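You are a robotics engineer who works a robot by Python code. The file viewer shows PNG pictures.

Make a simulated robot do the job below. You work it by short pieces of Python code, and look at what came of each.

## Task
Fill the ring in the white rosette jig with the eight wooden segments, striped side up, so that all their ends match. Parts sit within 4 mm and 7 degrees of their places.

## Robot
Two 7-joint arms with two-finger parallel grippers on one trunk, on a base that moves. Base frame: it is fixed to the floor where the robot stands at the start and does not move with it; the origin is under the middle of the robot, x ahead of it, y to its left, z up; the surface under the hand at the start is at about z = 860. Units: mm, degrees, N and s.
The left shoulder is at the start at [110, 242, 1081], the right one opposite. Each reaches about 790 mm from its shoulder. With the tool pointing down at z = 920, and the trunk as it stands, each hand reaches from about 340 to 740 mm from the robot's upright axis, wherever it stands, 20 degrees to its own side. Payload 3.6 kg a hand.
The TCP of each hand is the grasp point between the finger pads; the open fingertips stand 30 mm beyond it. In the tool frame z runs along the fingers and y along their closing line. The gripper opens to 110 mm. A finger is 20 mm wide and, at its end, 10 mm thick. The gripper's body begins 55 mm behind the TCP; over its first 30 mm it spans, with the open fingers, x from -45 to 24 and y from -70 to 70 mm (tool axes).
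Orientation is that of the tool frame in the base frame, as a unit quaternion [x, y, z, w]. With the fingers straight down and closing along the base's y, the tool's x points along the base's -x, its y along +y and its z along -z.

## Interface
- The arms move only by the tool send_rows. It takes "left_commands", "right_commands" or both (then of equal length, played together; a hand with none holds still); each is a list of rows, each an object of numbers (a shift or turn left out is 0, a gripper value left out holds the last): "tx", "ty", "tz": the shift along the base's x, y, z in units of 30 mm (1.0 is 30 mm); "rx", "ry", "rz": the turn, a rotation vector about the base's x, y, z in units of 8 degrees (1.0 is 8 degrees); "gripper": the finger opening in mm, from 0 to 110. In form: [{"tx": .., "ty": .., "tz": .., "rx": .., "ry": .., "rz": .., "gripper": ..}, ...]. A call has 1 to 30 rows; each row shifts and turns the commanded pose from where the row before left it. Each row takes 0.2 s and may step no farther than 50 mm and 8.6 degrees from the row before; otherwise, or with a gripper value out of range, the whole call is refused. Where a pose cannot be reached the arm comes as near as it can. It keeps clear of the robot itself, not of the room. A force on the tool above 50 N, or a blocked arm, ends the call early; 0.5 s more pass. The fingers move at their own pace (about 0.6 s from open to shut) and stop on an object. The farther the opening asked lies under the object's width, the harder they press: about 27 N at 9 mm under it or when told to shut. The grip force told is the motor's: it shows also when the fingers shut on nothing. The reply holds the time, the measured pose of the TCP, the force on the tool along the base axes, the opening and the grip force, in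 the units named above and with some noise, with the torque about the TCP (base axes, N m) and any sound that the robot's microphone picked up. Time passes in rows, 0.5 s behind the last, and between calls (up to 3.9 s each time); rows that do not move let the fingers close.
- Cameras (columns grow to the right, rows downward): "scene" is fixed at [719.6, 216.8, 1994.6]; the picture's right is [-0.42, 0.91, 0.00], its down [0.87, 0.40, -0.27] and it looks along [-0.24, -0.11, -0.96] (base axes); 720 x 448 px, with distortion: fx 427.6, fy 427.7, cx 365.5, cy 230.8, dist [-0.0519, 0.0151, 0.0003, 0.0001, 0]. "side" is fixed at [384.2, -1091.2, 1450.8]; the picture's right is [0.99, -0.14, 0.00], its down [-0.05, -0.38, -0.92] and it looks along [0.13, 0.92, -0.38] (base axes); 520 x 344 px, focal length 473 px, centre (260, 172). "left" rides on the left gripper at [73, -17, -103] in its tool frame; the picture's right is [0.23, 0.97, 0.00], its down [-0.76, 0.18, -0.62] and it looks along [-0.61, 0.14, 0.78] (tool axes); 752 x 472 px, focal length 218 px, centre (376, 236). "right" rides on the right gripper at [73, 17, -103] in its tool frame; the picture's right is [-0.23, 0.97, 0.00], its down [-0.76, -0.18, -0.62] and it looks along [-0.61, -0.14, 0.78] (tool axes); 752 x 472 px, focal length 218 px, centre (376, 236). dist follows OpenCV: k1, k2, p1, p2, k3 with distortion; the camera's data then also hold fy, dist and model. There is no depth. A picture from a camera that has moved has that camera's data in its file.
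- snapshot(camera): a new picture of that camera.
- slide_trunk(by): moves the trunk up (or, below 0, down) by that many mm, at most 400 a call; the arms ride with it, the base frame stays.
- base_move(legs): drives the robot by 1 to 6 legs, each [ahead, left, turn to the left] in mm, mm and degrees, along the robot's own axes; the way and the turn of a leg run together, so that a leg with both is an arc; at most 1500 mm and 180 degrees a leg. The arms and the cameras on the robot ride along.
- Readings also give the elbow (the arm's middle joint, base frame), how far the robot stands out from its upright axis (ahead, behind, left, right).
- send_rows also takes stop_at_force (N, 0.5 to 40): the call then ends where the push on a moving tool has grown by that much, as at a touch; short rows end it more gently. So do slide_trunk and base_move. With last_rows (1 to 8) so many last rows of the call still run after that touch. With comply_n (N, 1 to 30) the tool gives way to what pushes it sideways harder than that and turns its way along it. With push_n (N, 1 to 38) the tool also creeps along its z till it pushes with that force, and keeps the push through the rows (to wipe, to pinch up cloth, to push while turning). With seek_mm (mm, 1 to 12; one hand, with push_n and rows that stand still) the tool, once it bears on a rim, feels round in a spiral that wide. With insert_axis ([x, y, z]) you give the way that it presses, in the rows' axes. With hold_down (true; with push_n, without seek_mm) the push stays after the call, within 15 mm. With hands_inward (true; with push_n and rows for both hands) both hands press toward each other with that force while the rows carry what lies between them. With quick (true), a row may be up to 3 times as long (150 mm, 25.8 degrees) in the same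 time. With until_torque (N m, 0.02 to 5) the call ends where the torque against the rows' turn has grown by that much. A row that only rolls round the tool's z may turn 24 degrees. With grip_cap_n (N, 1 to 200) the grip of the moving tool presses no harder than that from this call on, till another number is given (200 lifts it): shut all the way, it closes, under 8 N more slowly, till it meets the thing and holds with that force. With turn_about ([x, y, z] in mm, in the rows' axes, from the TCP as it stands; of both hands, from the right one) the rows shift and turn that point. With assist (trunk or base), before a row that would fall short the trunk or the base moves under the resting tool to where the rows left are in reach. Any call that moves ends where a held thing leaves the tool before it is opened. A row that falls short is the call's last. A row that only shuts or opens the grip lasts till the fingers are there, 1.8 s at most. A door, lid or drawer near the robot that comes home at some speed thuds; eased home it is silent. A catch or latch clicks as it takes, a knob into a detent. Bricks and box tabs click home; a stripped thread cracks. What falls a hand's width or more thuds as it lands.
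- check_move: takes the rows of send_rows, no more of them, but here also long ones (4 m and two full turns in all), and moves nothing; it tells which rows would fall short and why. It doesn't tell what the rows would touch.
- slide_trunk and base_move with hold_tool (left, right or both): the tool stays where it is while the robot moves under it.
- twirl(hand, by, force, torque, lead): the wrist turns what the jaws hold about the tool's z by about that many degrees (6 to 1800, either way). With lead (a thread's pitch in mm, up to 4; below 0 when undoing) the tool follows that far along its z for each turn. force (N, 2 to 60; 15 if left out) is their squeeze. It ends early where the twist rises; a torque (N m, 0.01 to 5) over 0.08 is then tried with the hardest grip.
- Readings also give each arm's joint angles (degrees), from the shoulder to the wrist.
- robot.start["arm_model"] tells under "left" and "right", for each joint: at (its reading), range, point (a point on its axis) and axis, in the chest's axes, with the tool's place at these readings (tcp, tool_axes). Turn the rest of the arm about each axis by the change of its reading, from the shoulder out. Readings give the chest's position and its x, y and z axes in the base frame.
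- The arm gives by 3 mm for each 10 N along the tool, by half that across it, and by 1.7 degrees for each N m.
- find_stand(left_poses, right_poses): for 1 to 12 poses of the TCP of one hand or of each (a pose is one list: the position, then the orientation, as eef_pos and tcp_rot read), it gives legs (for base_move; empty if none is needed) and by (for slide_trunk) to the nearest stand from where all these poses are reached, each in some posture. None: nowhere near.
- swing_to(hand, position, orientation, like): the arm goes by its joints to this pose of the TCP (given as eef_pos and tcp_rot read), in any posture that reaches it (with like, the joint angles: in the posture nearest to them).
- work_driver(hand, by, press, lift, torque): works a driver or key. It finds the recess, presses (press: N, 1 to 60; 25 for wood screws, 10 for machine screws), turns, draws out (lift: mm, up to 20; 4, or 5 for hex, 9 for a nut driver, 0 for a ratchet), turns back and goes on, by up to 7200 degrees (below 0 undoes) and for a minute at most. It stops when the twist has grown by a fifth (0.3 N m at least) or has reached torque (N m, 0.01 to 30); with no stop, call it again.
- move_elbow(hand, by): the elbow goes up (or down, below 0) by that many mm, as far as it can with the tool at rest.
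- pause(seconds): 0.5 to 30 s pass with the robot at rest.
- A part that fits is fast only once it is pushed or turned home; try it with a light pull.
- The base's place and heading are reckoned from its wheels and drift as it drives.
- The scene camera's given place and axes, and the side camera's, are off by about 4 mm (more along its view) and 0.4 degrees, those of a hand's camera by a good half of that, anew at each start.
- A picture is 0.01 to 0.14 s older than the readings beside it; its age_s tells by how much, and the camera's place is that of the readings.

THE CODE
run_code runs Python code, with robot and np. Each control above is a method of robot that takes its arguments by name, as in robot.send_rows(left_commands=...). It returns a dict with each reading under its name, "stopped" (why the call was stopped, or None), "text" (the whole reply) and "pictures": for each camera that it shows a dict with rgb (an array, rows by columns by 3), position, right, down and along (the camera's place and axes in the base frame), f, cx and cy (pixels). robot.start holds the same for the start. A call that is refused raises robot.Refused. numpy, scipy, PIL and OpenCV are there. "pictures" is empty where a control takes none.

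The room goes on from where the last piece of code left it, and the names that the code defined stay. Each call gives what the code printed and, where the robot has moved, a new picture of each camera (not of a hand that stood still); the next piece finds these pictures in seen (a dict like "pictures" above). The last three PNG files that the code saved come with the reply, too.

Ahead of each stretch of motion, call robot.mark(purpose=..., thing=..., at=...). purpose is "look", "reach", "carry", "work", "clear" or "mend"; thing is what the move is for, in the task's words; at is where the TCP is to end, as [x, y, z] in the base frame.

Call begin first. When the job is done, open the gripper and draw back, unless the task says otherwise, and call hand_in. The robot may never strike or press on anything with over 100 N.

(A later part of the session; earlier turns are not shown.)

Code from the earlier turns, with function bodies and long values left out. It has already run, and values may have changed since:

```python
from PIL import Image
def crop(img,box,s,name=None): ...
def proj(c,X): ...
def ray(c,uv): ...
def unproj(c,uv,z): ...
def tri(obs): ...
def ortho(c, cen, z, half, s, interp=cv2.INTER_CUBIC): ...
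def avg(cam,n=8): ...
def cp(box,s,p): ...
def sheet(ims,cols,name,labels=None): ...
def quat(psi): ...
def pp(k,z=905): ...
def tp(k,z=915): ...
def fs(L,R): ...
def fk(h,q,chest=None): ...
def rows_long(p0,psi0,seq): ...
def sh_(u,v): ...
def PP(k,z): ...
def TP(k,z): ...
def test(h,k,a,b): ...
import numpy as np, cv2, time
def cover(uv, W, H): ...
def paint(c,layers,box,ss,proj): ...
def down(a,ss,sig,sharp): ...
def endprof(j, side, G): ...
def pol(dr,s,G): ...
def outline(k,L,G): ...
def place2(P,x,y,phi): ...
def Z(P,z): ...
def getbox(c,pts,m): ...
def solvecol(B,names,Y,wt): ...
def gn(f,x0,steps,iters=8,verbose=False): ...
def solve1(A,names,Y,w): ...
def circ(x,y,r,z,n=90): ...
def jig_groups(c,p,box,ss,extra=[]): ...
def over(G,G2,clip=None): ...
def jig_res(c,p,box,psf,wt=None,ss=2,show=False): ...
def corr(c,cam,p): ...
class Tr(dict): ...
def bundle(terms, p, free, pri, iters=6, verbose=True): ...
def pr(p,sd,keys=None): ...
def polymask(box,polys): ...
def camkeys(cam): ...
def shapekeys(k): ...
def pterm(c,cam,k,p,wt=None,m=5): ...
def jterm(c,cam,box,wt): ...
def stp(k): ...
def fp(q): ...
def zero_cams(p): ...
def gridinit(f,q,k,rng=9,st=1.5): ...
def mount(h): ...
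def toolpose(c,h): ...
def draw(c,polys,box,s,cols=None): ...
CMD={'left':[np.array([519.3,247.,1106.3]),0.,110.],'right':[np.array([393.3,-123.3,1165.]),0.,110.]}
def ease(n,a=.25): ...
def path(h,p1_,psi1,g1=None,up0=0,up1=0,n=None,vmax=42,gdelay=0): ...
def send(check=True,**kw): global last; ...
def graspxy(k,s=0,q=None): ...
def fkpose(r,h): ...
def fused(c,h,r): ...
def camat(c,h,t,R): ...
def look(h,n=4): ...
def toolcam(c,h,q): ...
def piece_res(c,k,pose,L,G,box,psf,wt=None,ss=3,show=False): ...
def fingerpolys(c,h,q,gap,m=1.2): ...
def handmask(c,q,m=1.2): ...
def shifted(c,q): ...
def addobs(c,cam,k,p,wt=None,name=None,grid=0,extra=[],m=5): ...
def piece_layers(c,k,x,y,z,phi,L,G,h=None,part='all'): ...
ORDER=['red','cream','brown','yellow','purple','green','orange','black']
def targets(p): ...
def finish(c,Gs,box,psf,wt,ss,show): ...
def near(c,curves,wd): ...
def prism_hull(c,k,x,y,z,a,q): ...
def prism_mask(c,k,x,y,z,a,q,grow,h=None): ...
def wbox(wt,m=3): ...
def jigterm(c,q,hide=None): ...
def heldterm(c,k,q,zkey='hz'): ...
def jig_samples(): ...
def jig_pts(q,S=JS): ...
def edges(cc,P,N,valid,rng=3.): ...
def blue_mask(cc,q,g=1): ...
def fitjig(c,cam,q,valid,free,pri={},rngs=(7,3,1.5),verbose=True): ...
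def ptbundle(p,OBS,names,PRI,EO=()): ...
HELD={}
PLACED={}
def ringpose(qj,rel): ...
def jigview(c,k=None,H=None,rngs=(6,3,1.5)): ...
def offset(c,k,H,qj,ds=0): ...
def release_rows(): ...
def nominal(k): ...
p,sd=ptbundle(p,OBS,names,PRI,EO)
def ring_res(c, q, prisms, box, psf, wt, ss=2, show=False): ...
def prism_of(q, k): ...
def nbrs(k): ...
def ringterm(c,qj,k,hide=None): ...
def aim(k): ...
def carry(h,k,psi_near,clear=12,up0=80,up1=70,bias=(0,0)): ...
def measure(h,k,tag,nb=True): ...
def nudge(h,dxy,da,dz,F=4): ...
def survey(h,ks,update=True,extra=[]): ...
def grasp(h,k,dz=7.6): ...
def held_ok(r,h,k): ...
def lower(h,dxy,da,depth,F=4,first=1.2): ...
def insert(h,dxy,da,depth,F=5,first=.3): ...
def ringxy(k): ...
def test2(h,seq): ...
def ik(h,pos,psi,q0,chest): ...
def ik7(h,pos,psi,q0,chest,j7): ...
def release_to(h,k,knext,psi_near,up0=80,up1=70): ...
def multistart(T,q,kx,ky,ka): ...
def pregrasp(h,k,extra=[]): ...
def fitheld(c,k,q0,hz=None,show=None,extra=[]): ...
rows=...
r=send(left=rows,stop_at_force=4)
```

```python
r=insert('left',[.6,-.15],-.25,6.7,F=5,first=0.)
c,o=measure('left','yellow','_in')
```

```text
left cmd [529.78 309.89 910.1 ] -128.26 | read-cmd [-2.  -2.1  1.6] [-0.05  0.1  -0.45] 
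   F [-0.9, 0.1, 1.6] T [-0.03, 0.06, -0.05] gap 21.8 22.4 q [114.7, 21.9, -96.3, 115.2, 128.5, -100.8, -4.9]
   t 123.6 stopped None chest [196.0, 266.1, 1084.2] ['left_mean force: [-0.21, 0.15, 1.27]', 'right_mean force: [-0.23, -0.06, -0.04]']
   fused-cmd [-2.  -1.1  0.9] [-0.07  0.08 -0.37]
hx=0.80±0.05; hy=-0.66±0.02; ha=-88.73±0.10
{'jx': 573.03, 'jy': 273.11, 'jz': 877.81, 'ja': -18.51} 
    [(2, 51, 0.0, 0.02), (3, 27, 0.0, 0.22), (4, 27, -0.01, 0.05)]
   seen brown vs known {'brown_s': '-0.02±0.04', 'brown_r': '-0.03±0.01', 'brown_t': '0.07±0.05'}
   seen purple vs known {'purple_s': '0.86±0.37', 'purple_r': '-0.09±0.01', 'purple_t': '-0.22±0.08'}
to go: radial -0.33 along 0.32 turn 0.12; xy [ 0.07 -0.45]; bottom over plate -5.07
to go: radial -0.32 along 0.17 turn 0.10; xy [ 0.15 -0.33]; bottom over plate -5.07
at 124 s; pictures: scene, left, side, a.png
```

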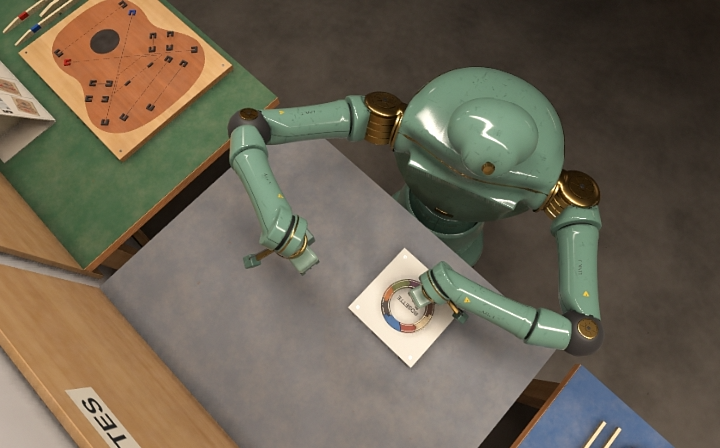

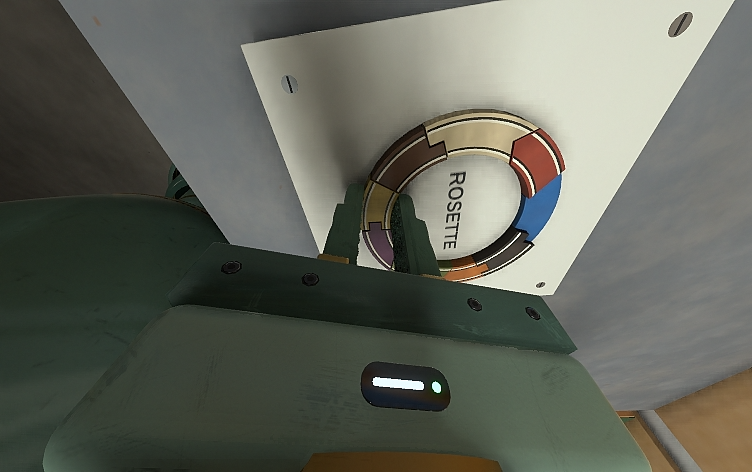

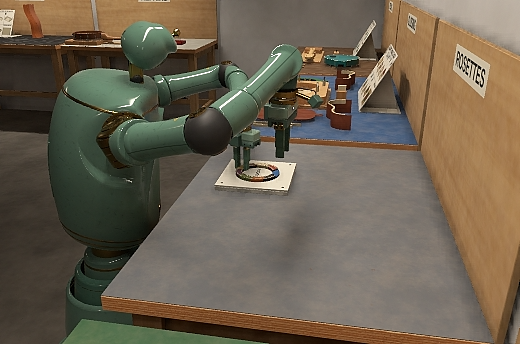

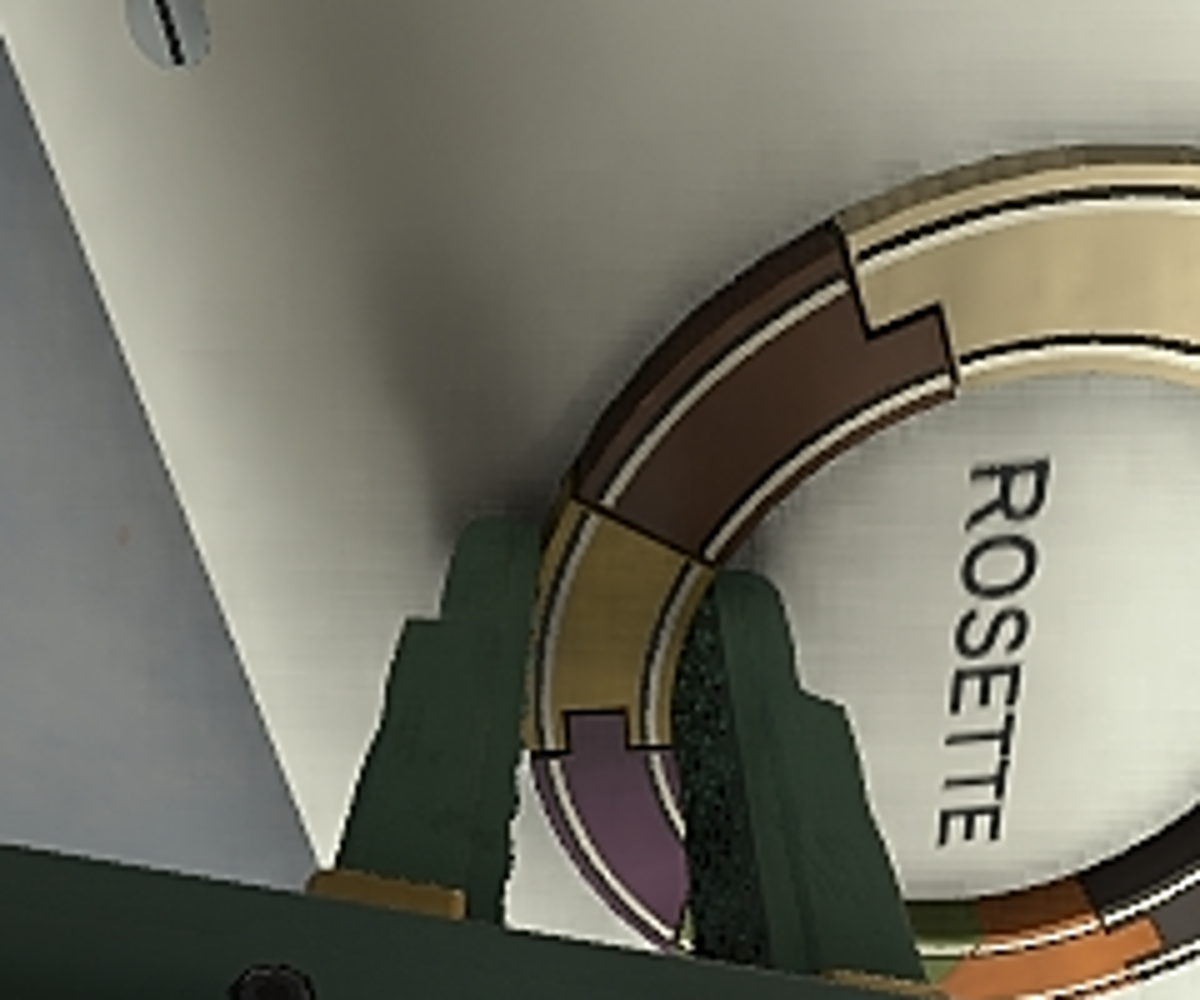

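```python
p.update(yellow_s=162.95,yellow_r=.3,yellow_t=.15); PLACED['yellow']=nominal('yellow')
tgt=[525.,335.,1040.]
robot.mark(purpose='clear',thing='yellow wooden segment',at=tgt)
r=send(left=[dict(gripper=40.)]+path('left',tgt,CMD['left'][1],up0=70,vmax=25)+[dict(tz=0.)])
c,qj=survey('left',ORDER,update=True)
TGn,gap=targets(p)
for k in ORDER:
    ds=p[k+'_s']-np.radians(TGn[k])*p['Rm']
    print(f"{k:7s} along {ds:+.1f} mm  radial {p[k+'_r']:+.1f} mm  turn {np.degrees(ds/p['Rm'])+p[k+'_t']:+.1f} deg")
# heights from two cameras
cr=look('right',8); qr,_=jigview(cr)
for k in ORDER:
    q,sd=bundle([ringterm(c,qj,k),ringterm(cr,qr,k)],p,{k+s:.05 for s in('_s','_r','_t','_z')},{},6,False); print(k,'height off',round(q[k+'_z'],2))
Image.fromarray(ortho(corr(c,'left',p),(qj['jx'],qj['jy']),qj['jz']+9.2,85,6.5)).save('c.png')
```

```text
left cmd [ 525.  335. 1040.] -128.26 | read-cmd [-3.2 -1.   0.1] [-0.05  0.1  -0.45] 
   F [0.0, 0.3, 0.4] T [-0.02, 0.04, 0.01] gap 39.8 0.1 q [132.1, 26.4, -91.4, 112.3, 152.5, -110.3, -7.1]
   t 126.4 stopped None chest [196.1, 266.2, 1084.2] []
   fused-cmd [-3.2 -0.7 -0.3] [-0.13  0.06 -0.42]
{'jx': 572.37, 'jy': 273.18, 'jz': 877.55, 'ja': -18.58} 
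    [(2, 53, 0.0, 0.04), (3, 53, 0.01, 0.15), (4, 40, -0.0, 0.08), (5, 30, -0.0, 0.12)]
    red {'red_s': '41.16 (-0.04)', 'red_r': '0.13 (+0.13)', 'red_t': '-0.04 (-0.04)'}
    cream {'cream_s': '84.46 (+0.11)', 'cream_r': '0.06 (-0.09)', 'cream_t': '-0.44 (+0.06)'}
    brown {'brown_s': '127.42 (+0.07)', 'brown_r': '-0.38 (-0.09)', 'brown_t': '-0.16 (-0.06)'}
    yellow {'yellow_s': '163.04 (+0.09)', 'yellow_r': '-0.03 (-0.33)', 'yellow_t': '0.01 (-0.14)'}
    purple {'purple_s': '200.33 (+0.08)', 'purple_r': '0.23 (-0.07)', 'purple_t': '-0.29 (-0.37)'}
    green {'green_s': '245.25 (-0.55)', 'green_r': '0.01 (+0.16)', 'green_t': '-0.45 (-0.20)'}
    orange {'orange_s': '286.32 (+0.32)', 'orange_r': '0.31 (+0.06)', 'orange_t': '-0.13 (+0.17)'}
    black {'black_s': '322.58 (-0.02)', 'black_r': '0.18 (-0.07)', 'black_t': '0.04 (+0.54)'}
red     along +0.2 mm  radial +0.1 mm  turn +0.2 deg
cream   along +1.0 mm  radial +0.1 mm  turn +0.5 deg
brown   along +0.9 mm  radial -0.4 mm  turn +0.7 deg
yellow  along +0.8 mm  radial -0.0 mm  turn +0.8 deg
purple  along +1.3 mm  radial +0.2 mm  turn +1.0 deg
green   along +1.4 mm  radial +0.0 mm  turn +1.0 deg
orange  along +1.7 mm  radial +0.3 mm  turn +1.5 deg
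black   along +0.7 mm  radial +0.2 mm  turn +0.7 deg
   fused-cmd [-2.4 -0.6  0.3] [-0.03 -0.11  0.18]
{'jx': 573.41, 'jy': 272.75, 'jz': 877.35, 'ja': -18.53} 
    [(2, 53, 0.0, 0.05), (3, 43, -0.0, 0.04), (5, 15, 0.0, 0.05)]
red height off -0.41
cream height off -0.27
brown height off -0.1
yellow height off -0.6
purple height off -0.83
green height off -0.13
orange height off -0.14
black height off -0.06
at 126 s; pictures: scene, left, side, c.png
```

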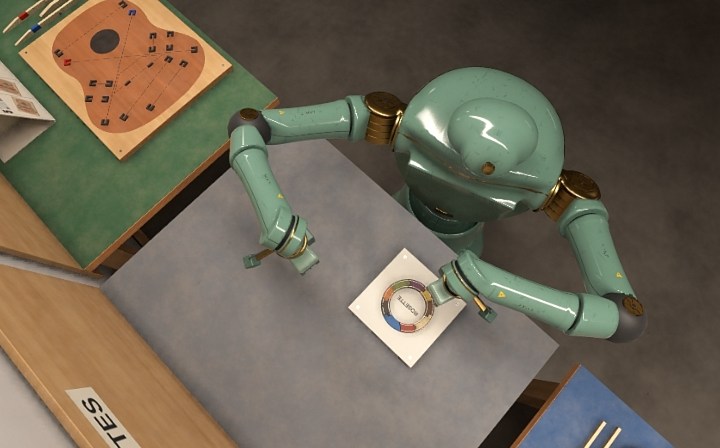

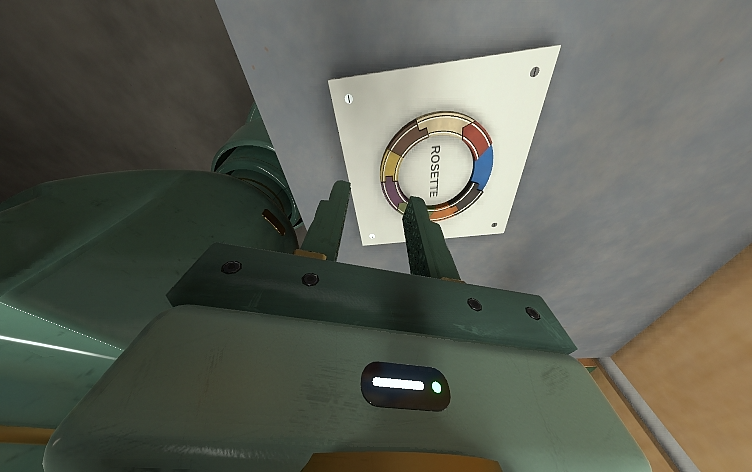

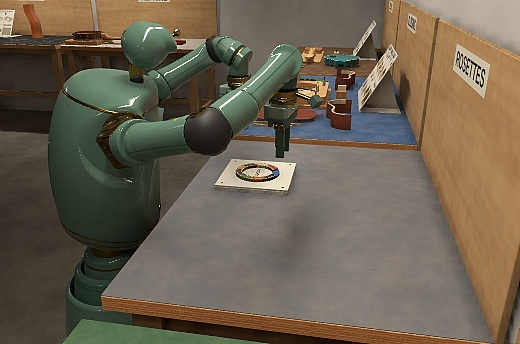

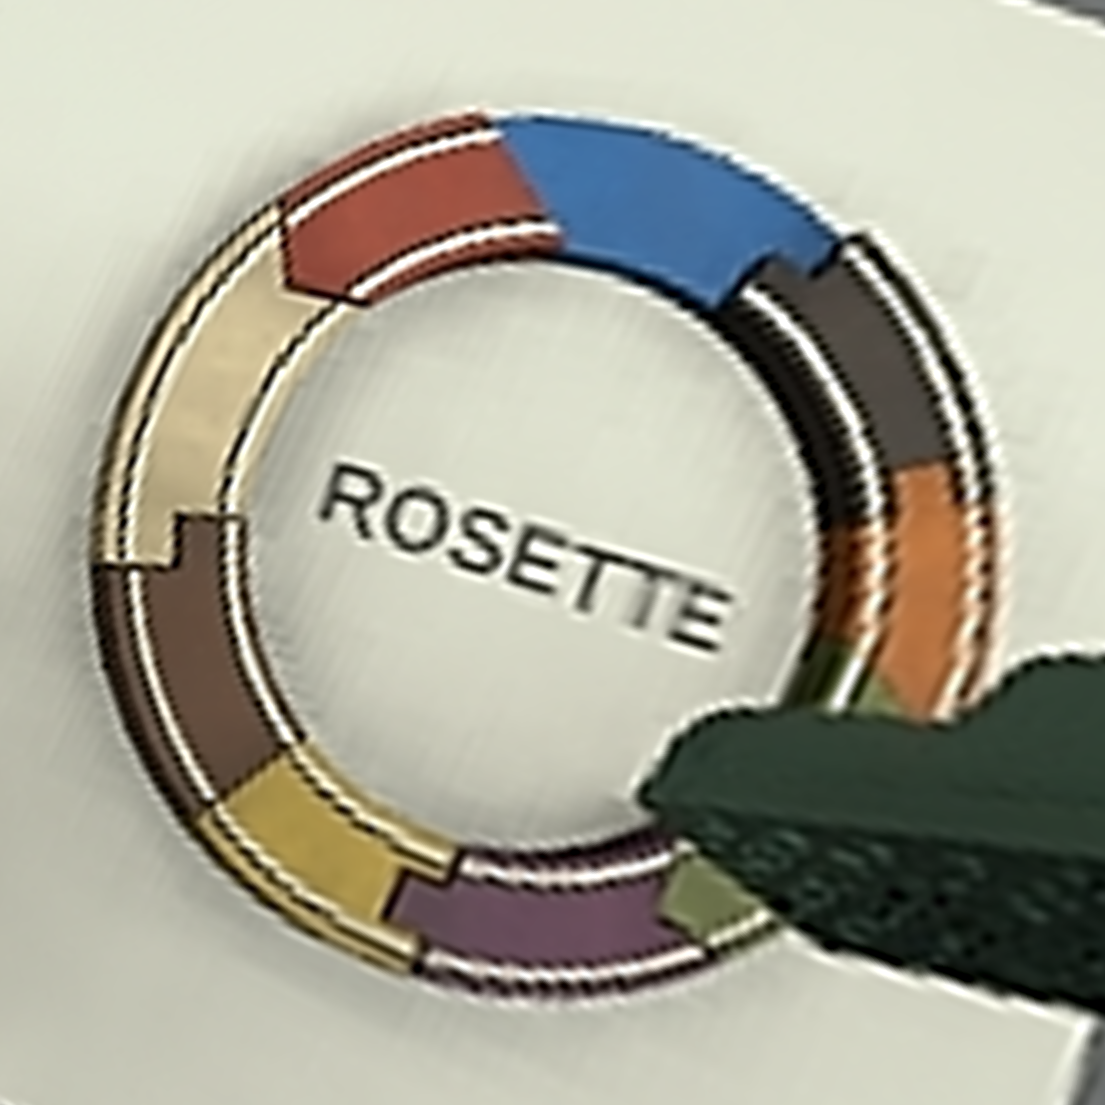

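Request:
hand_in()

```text
Handed in.
```

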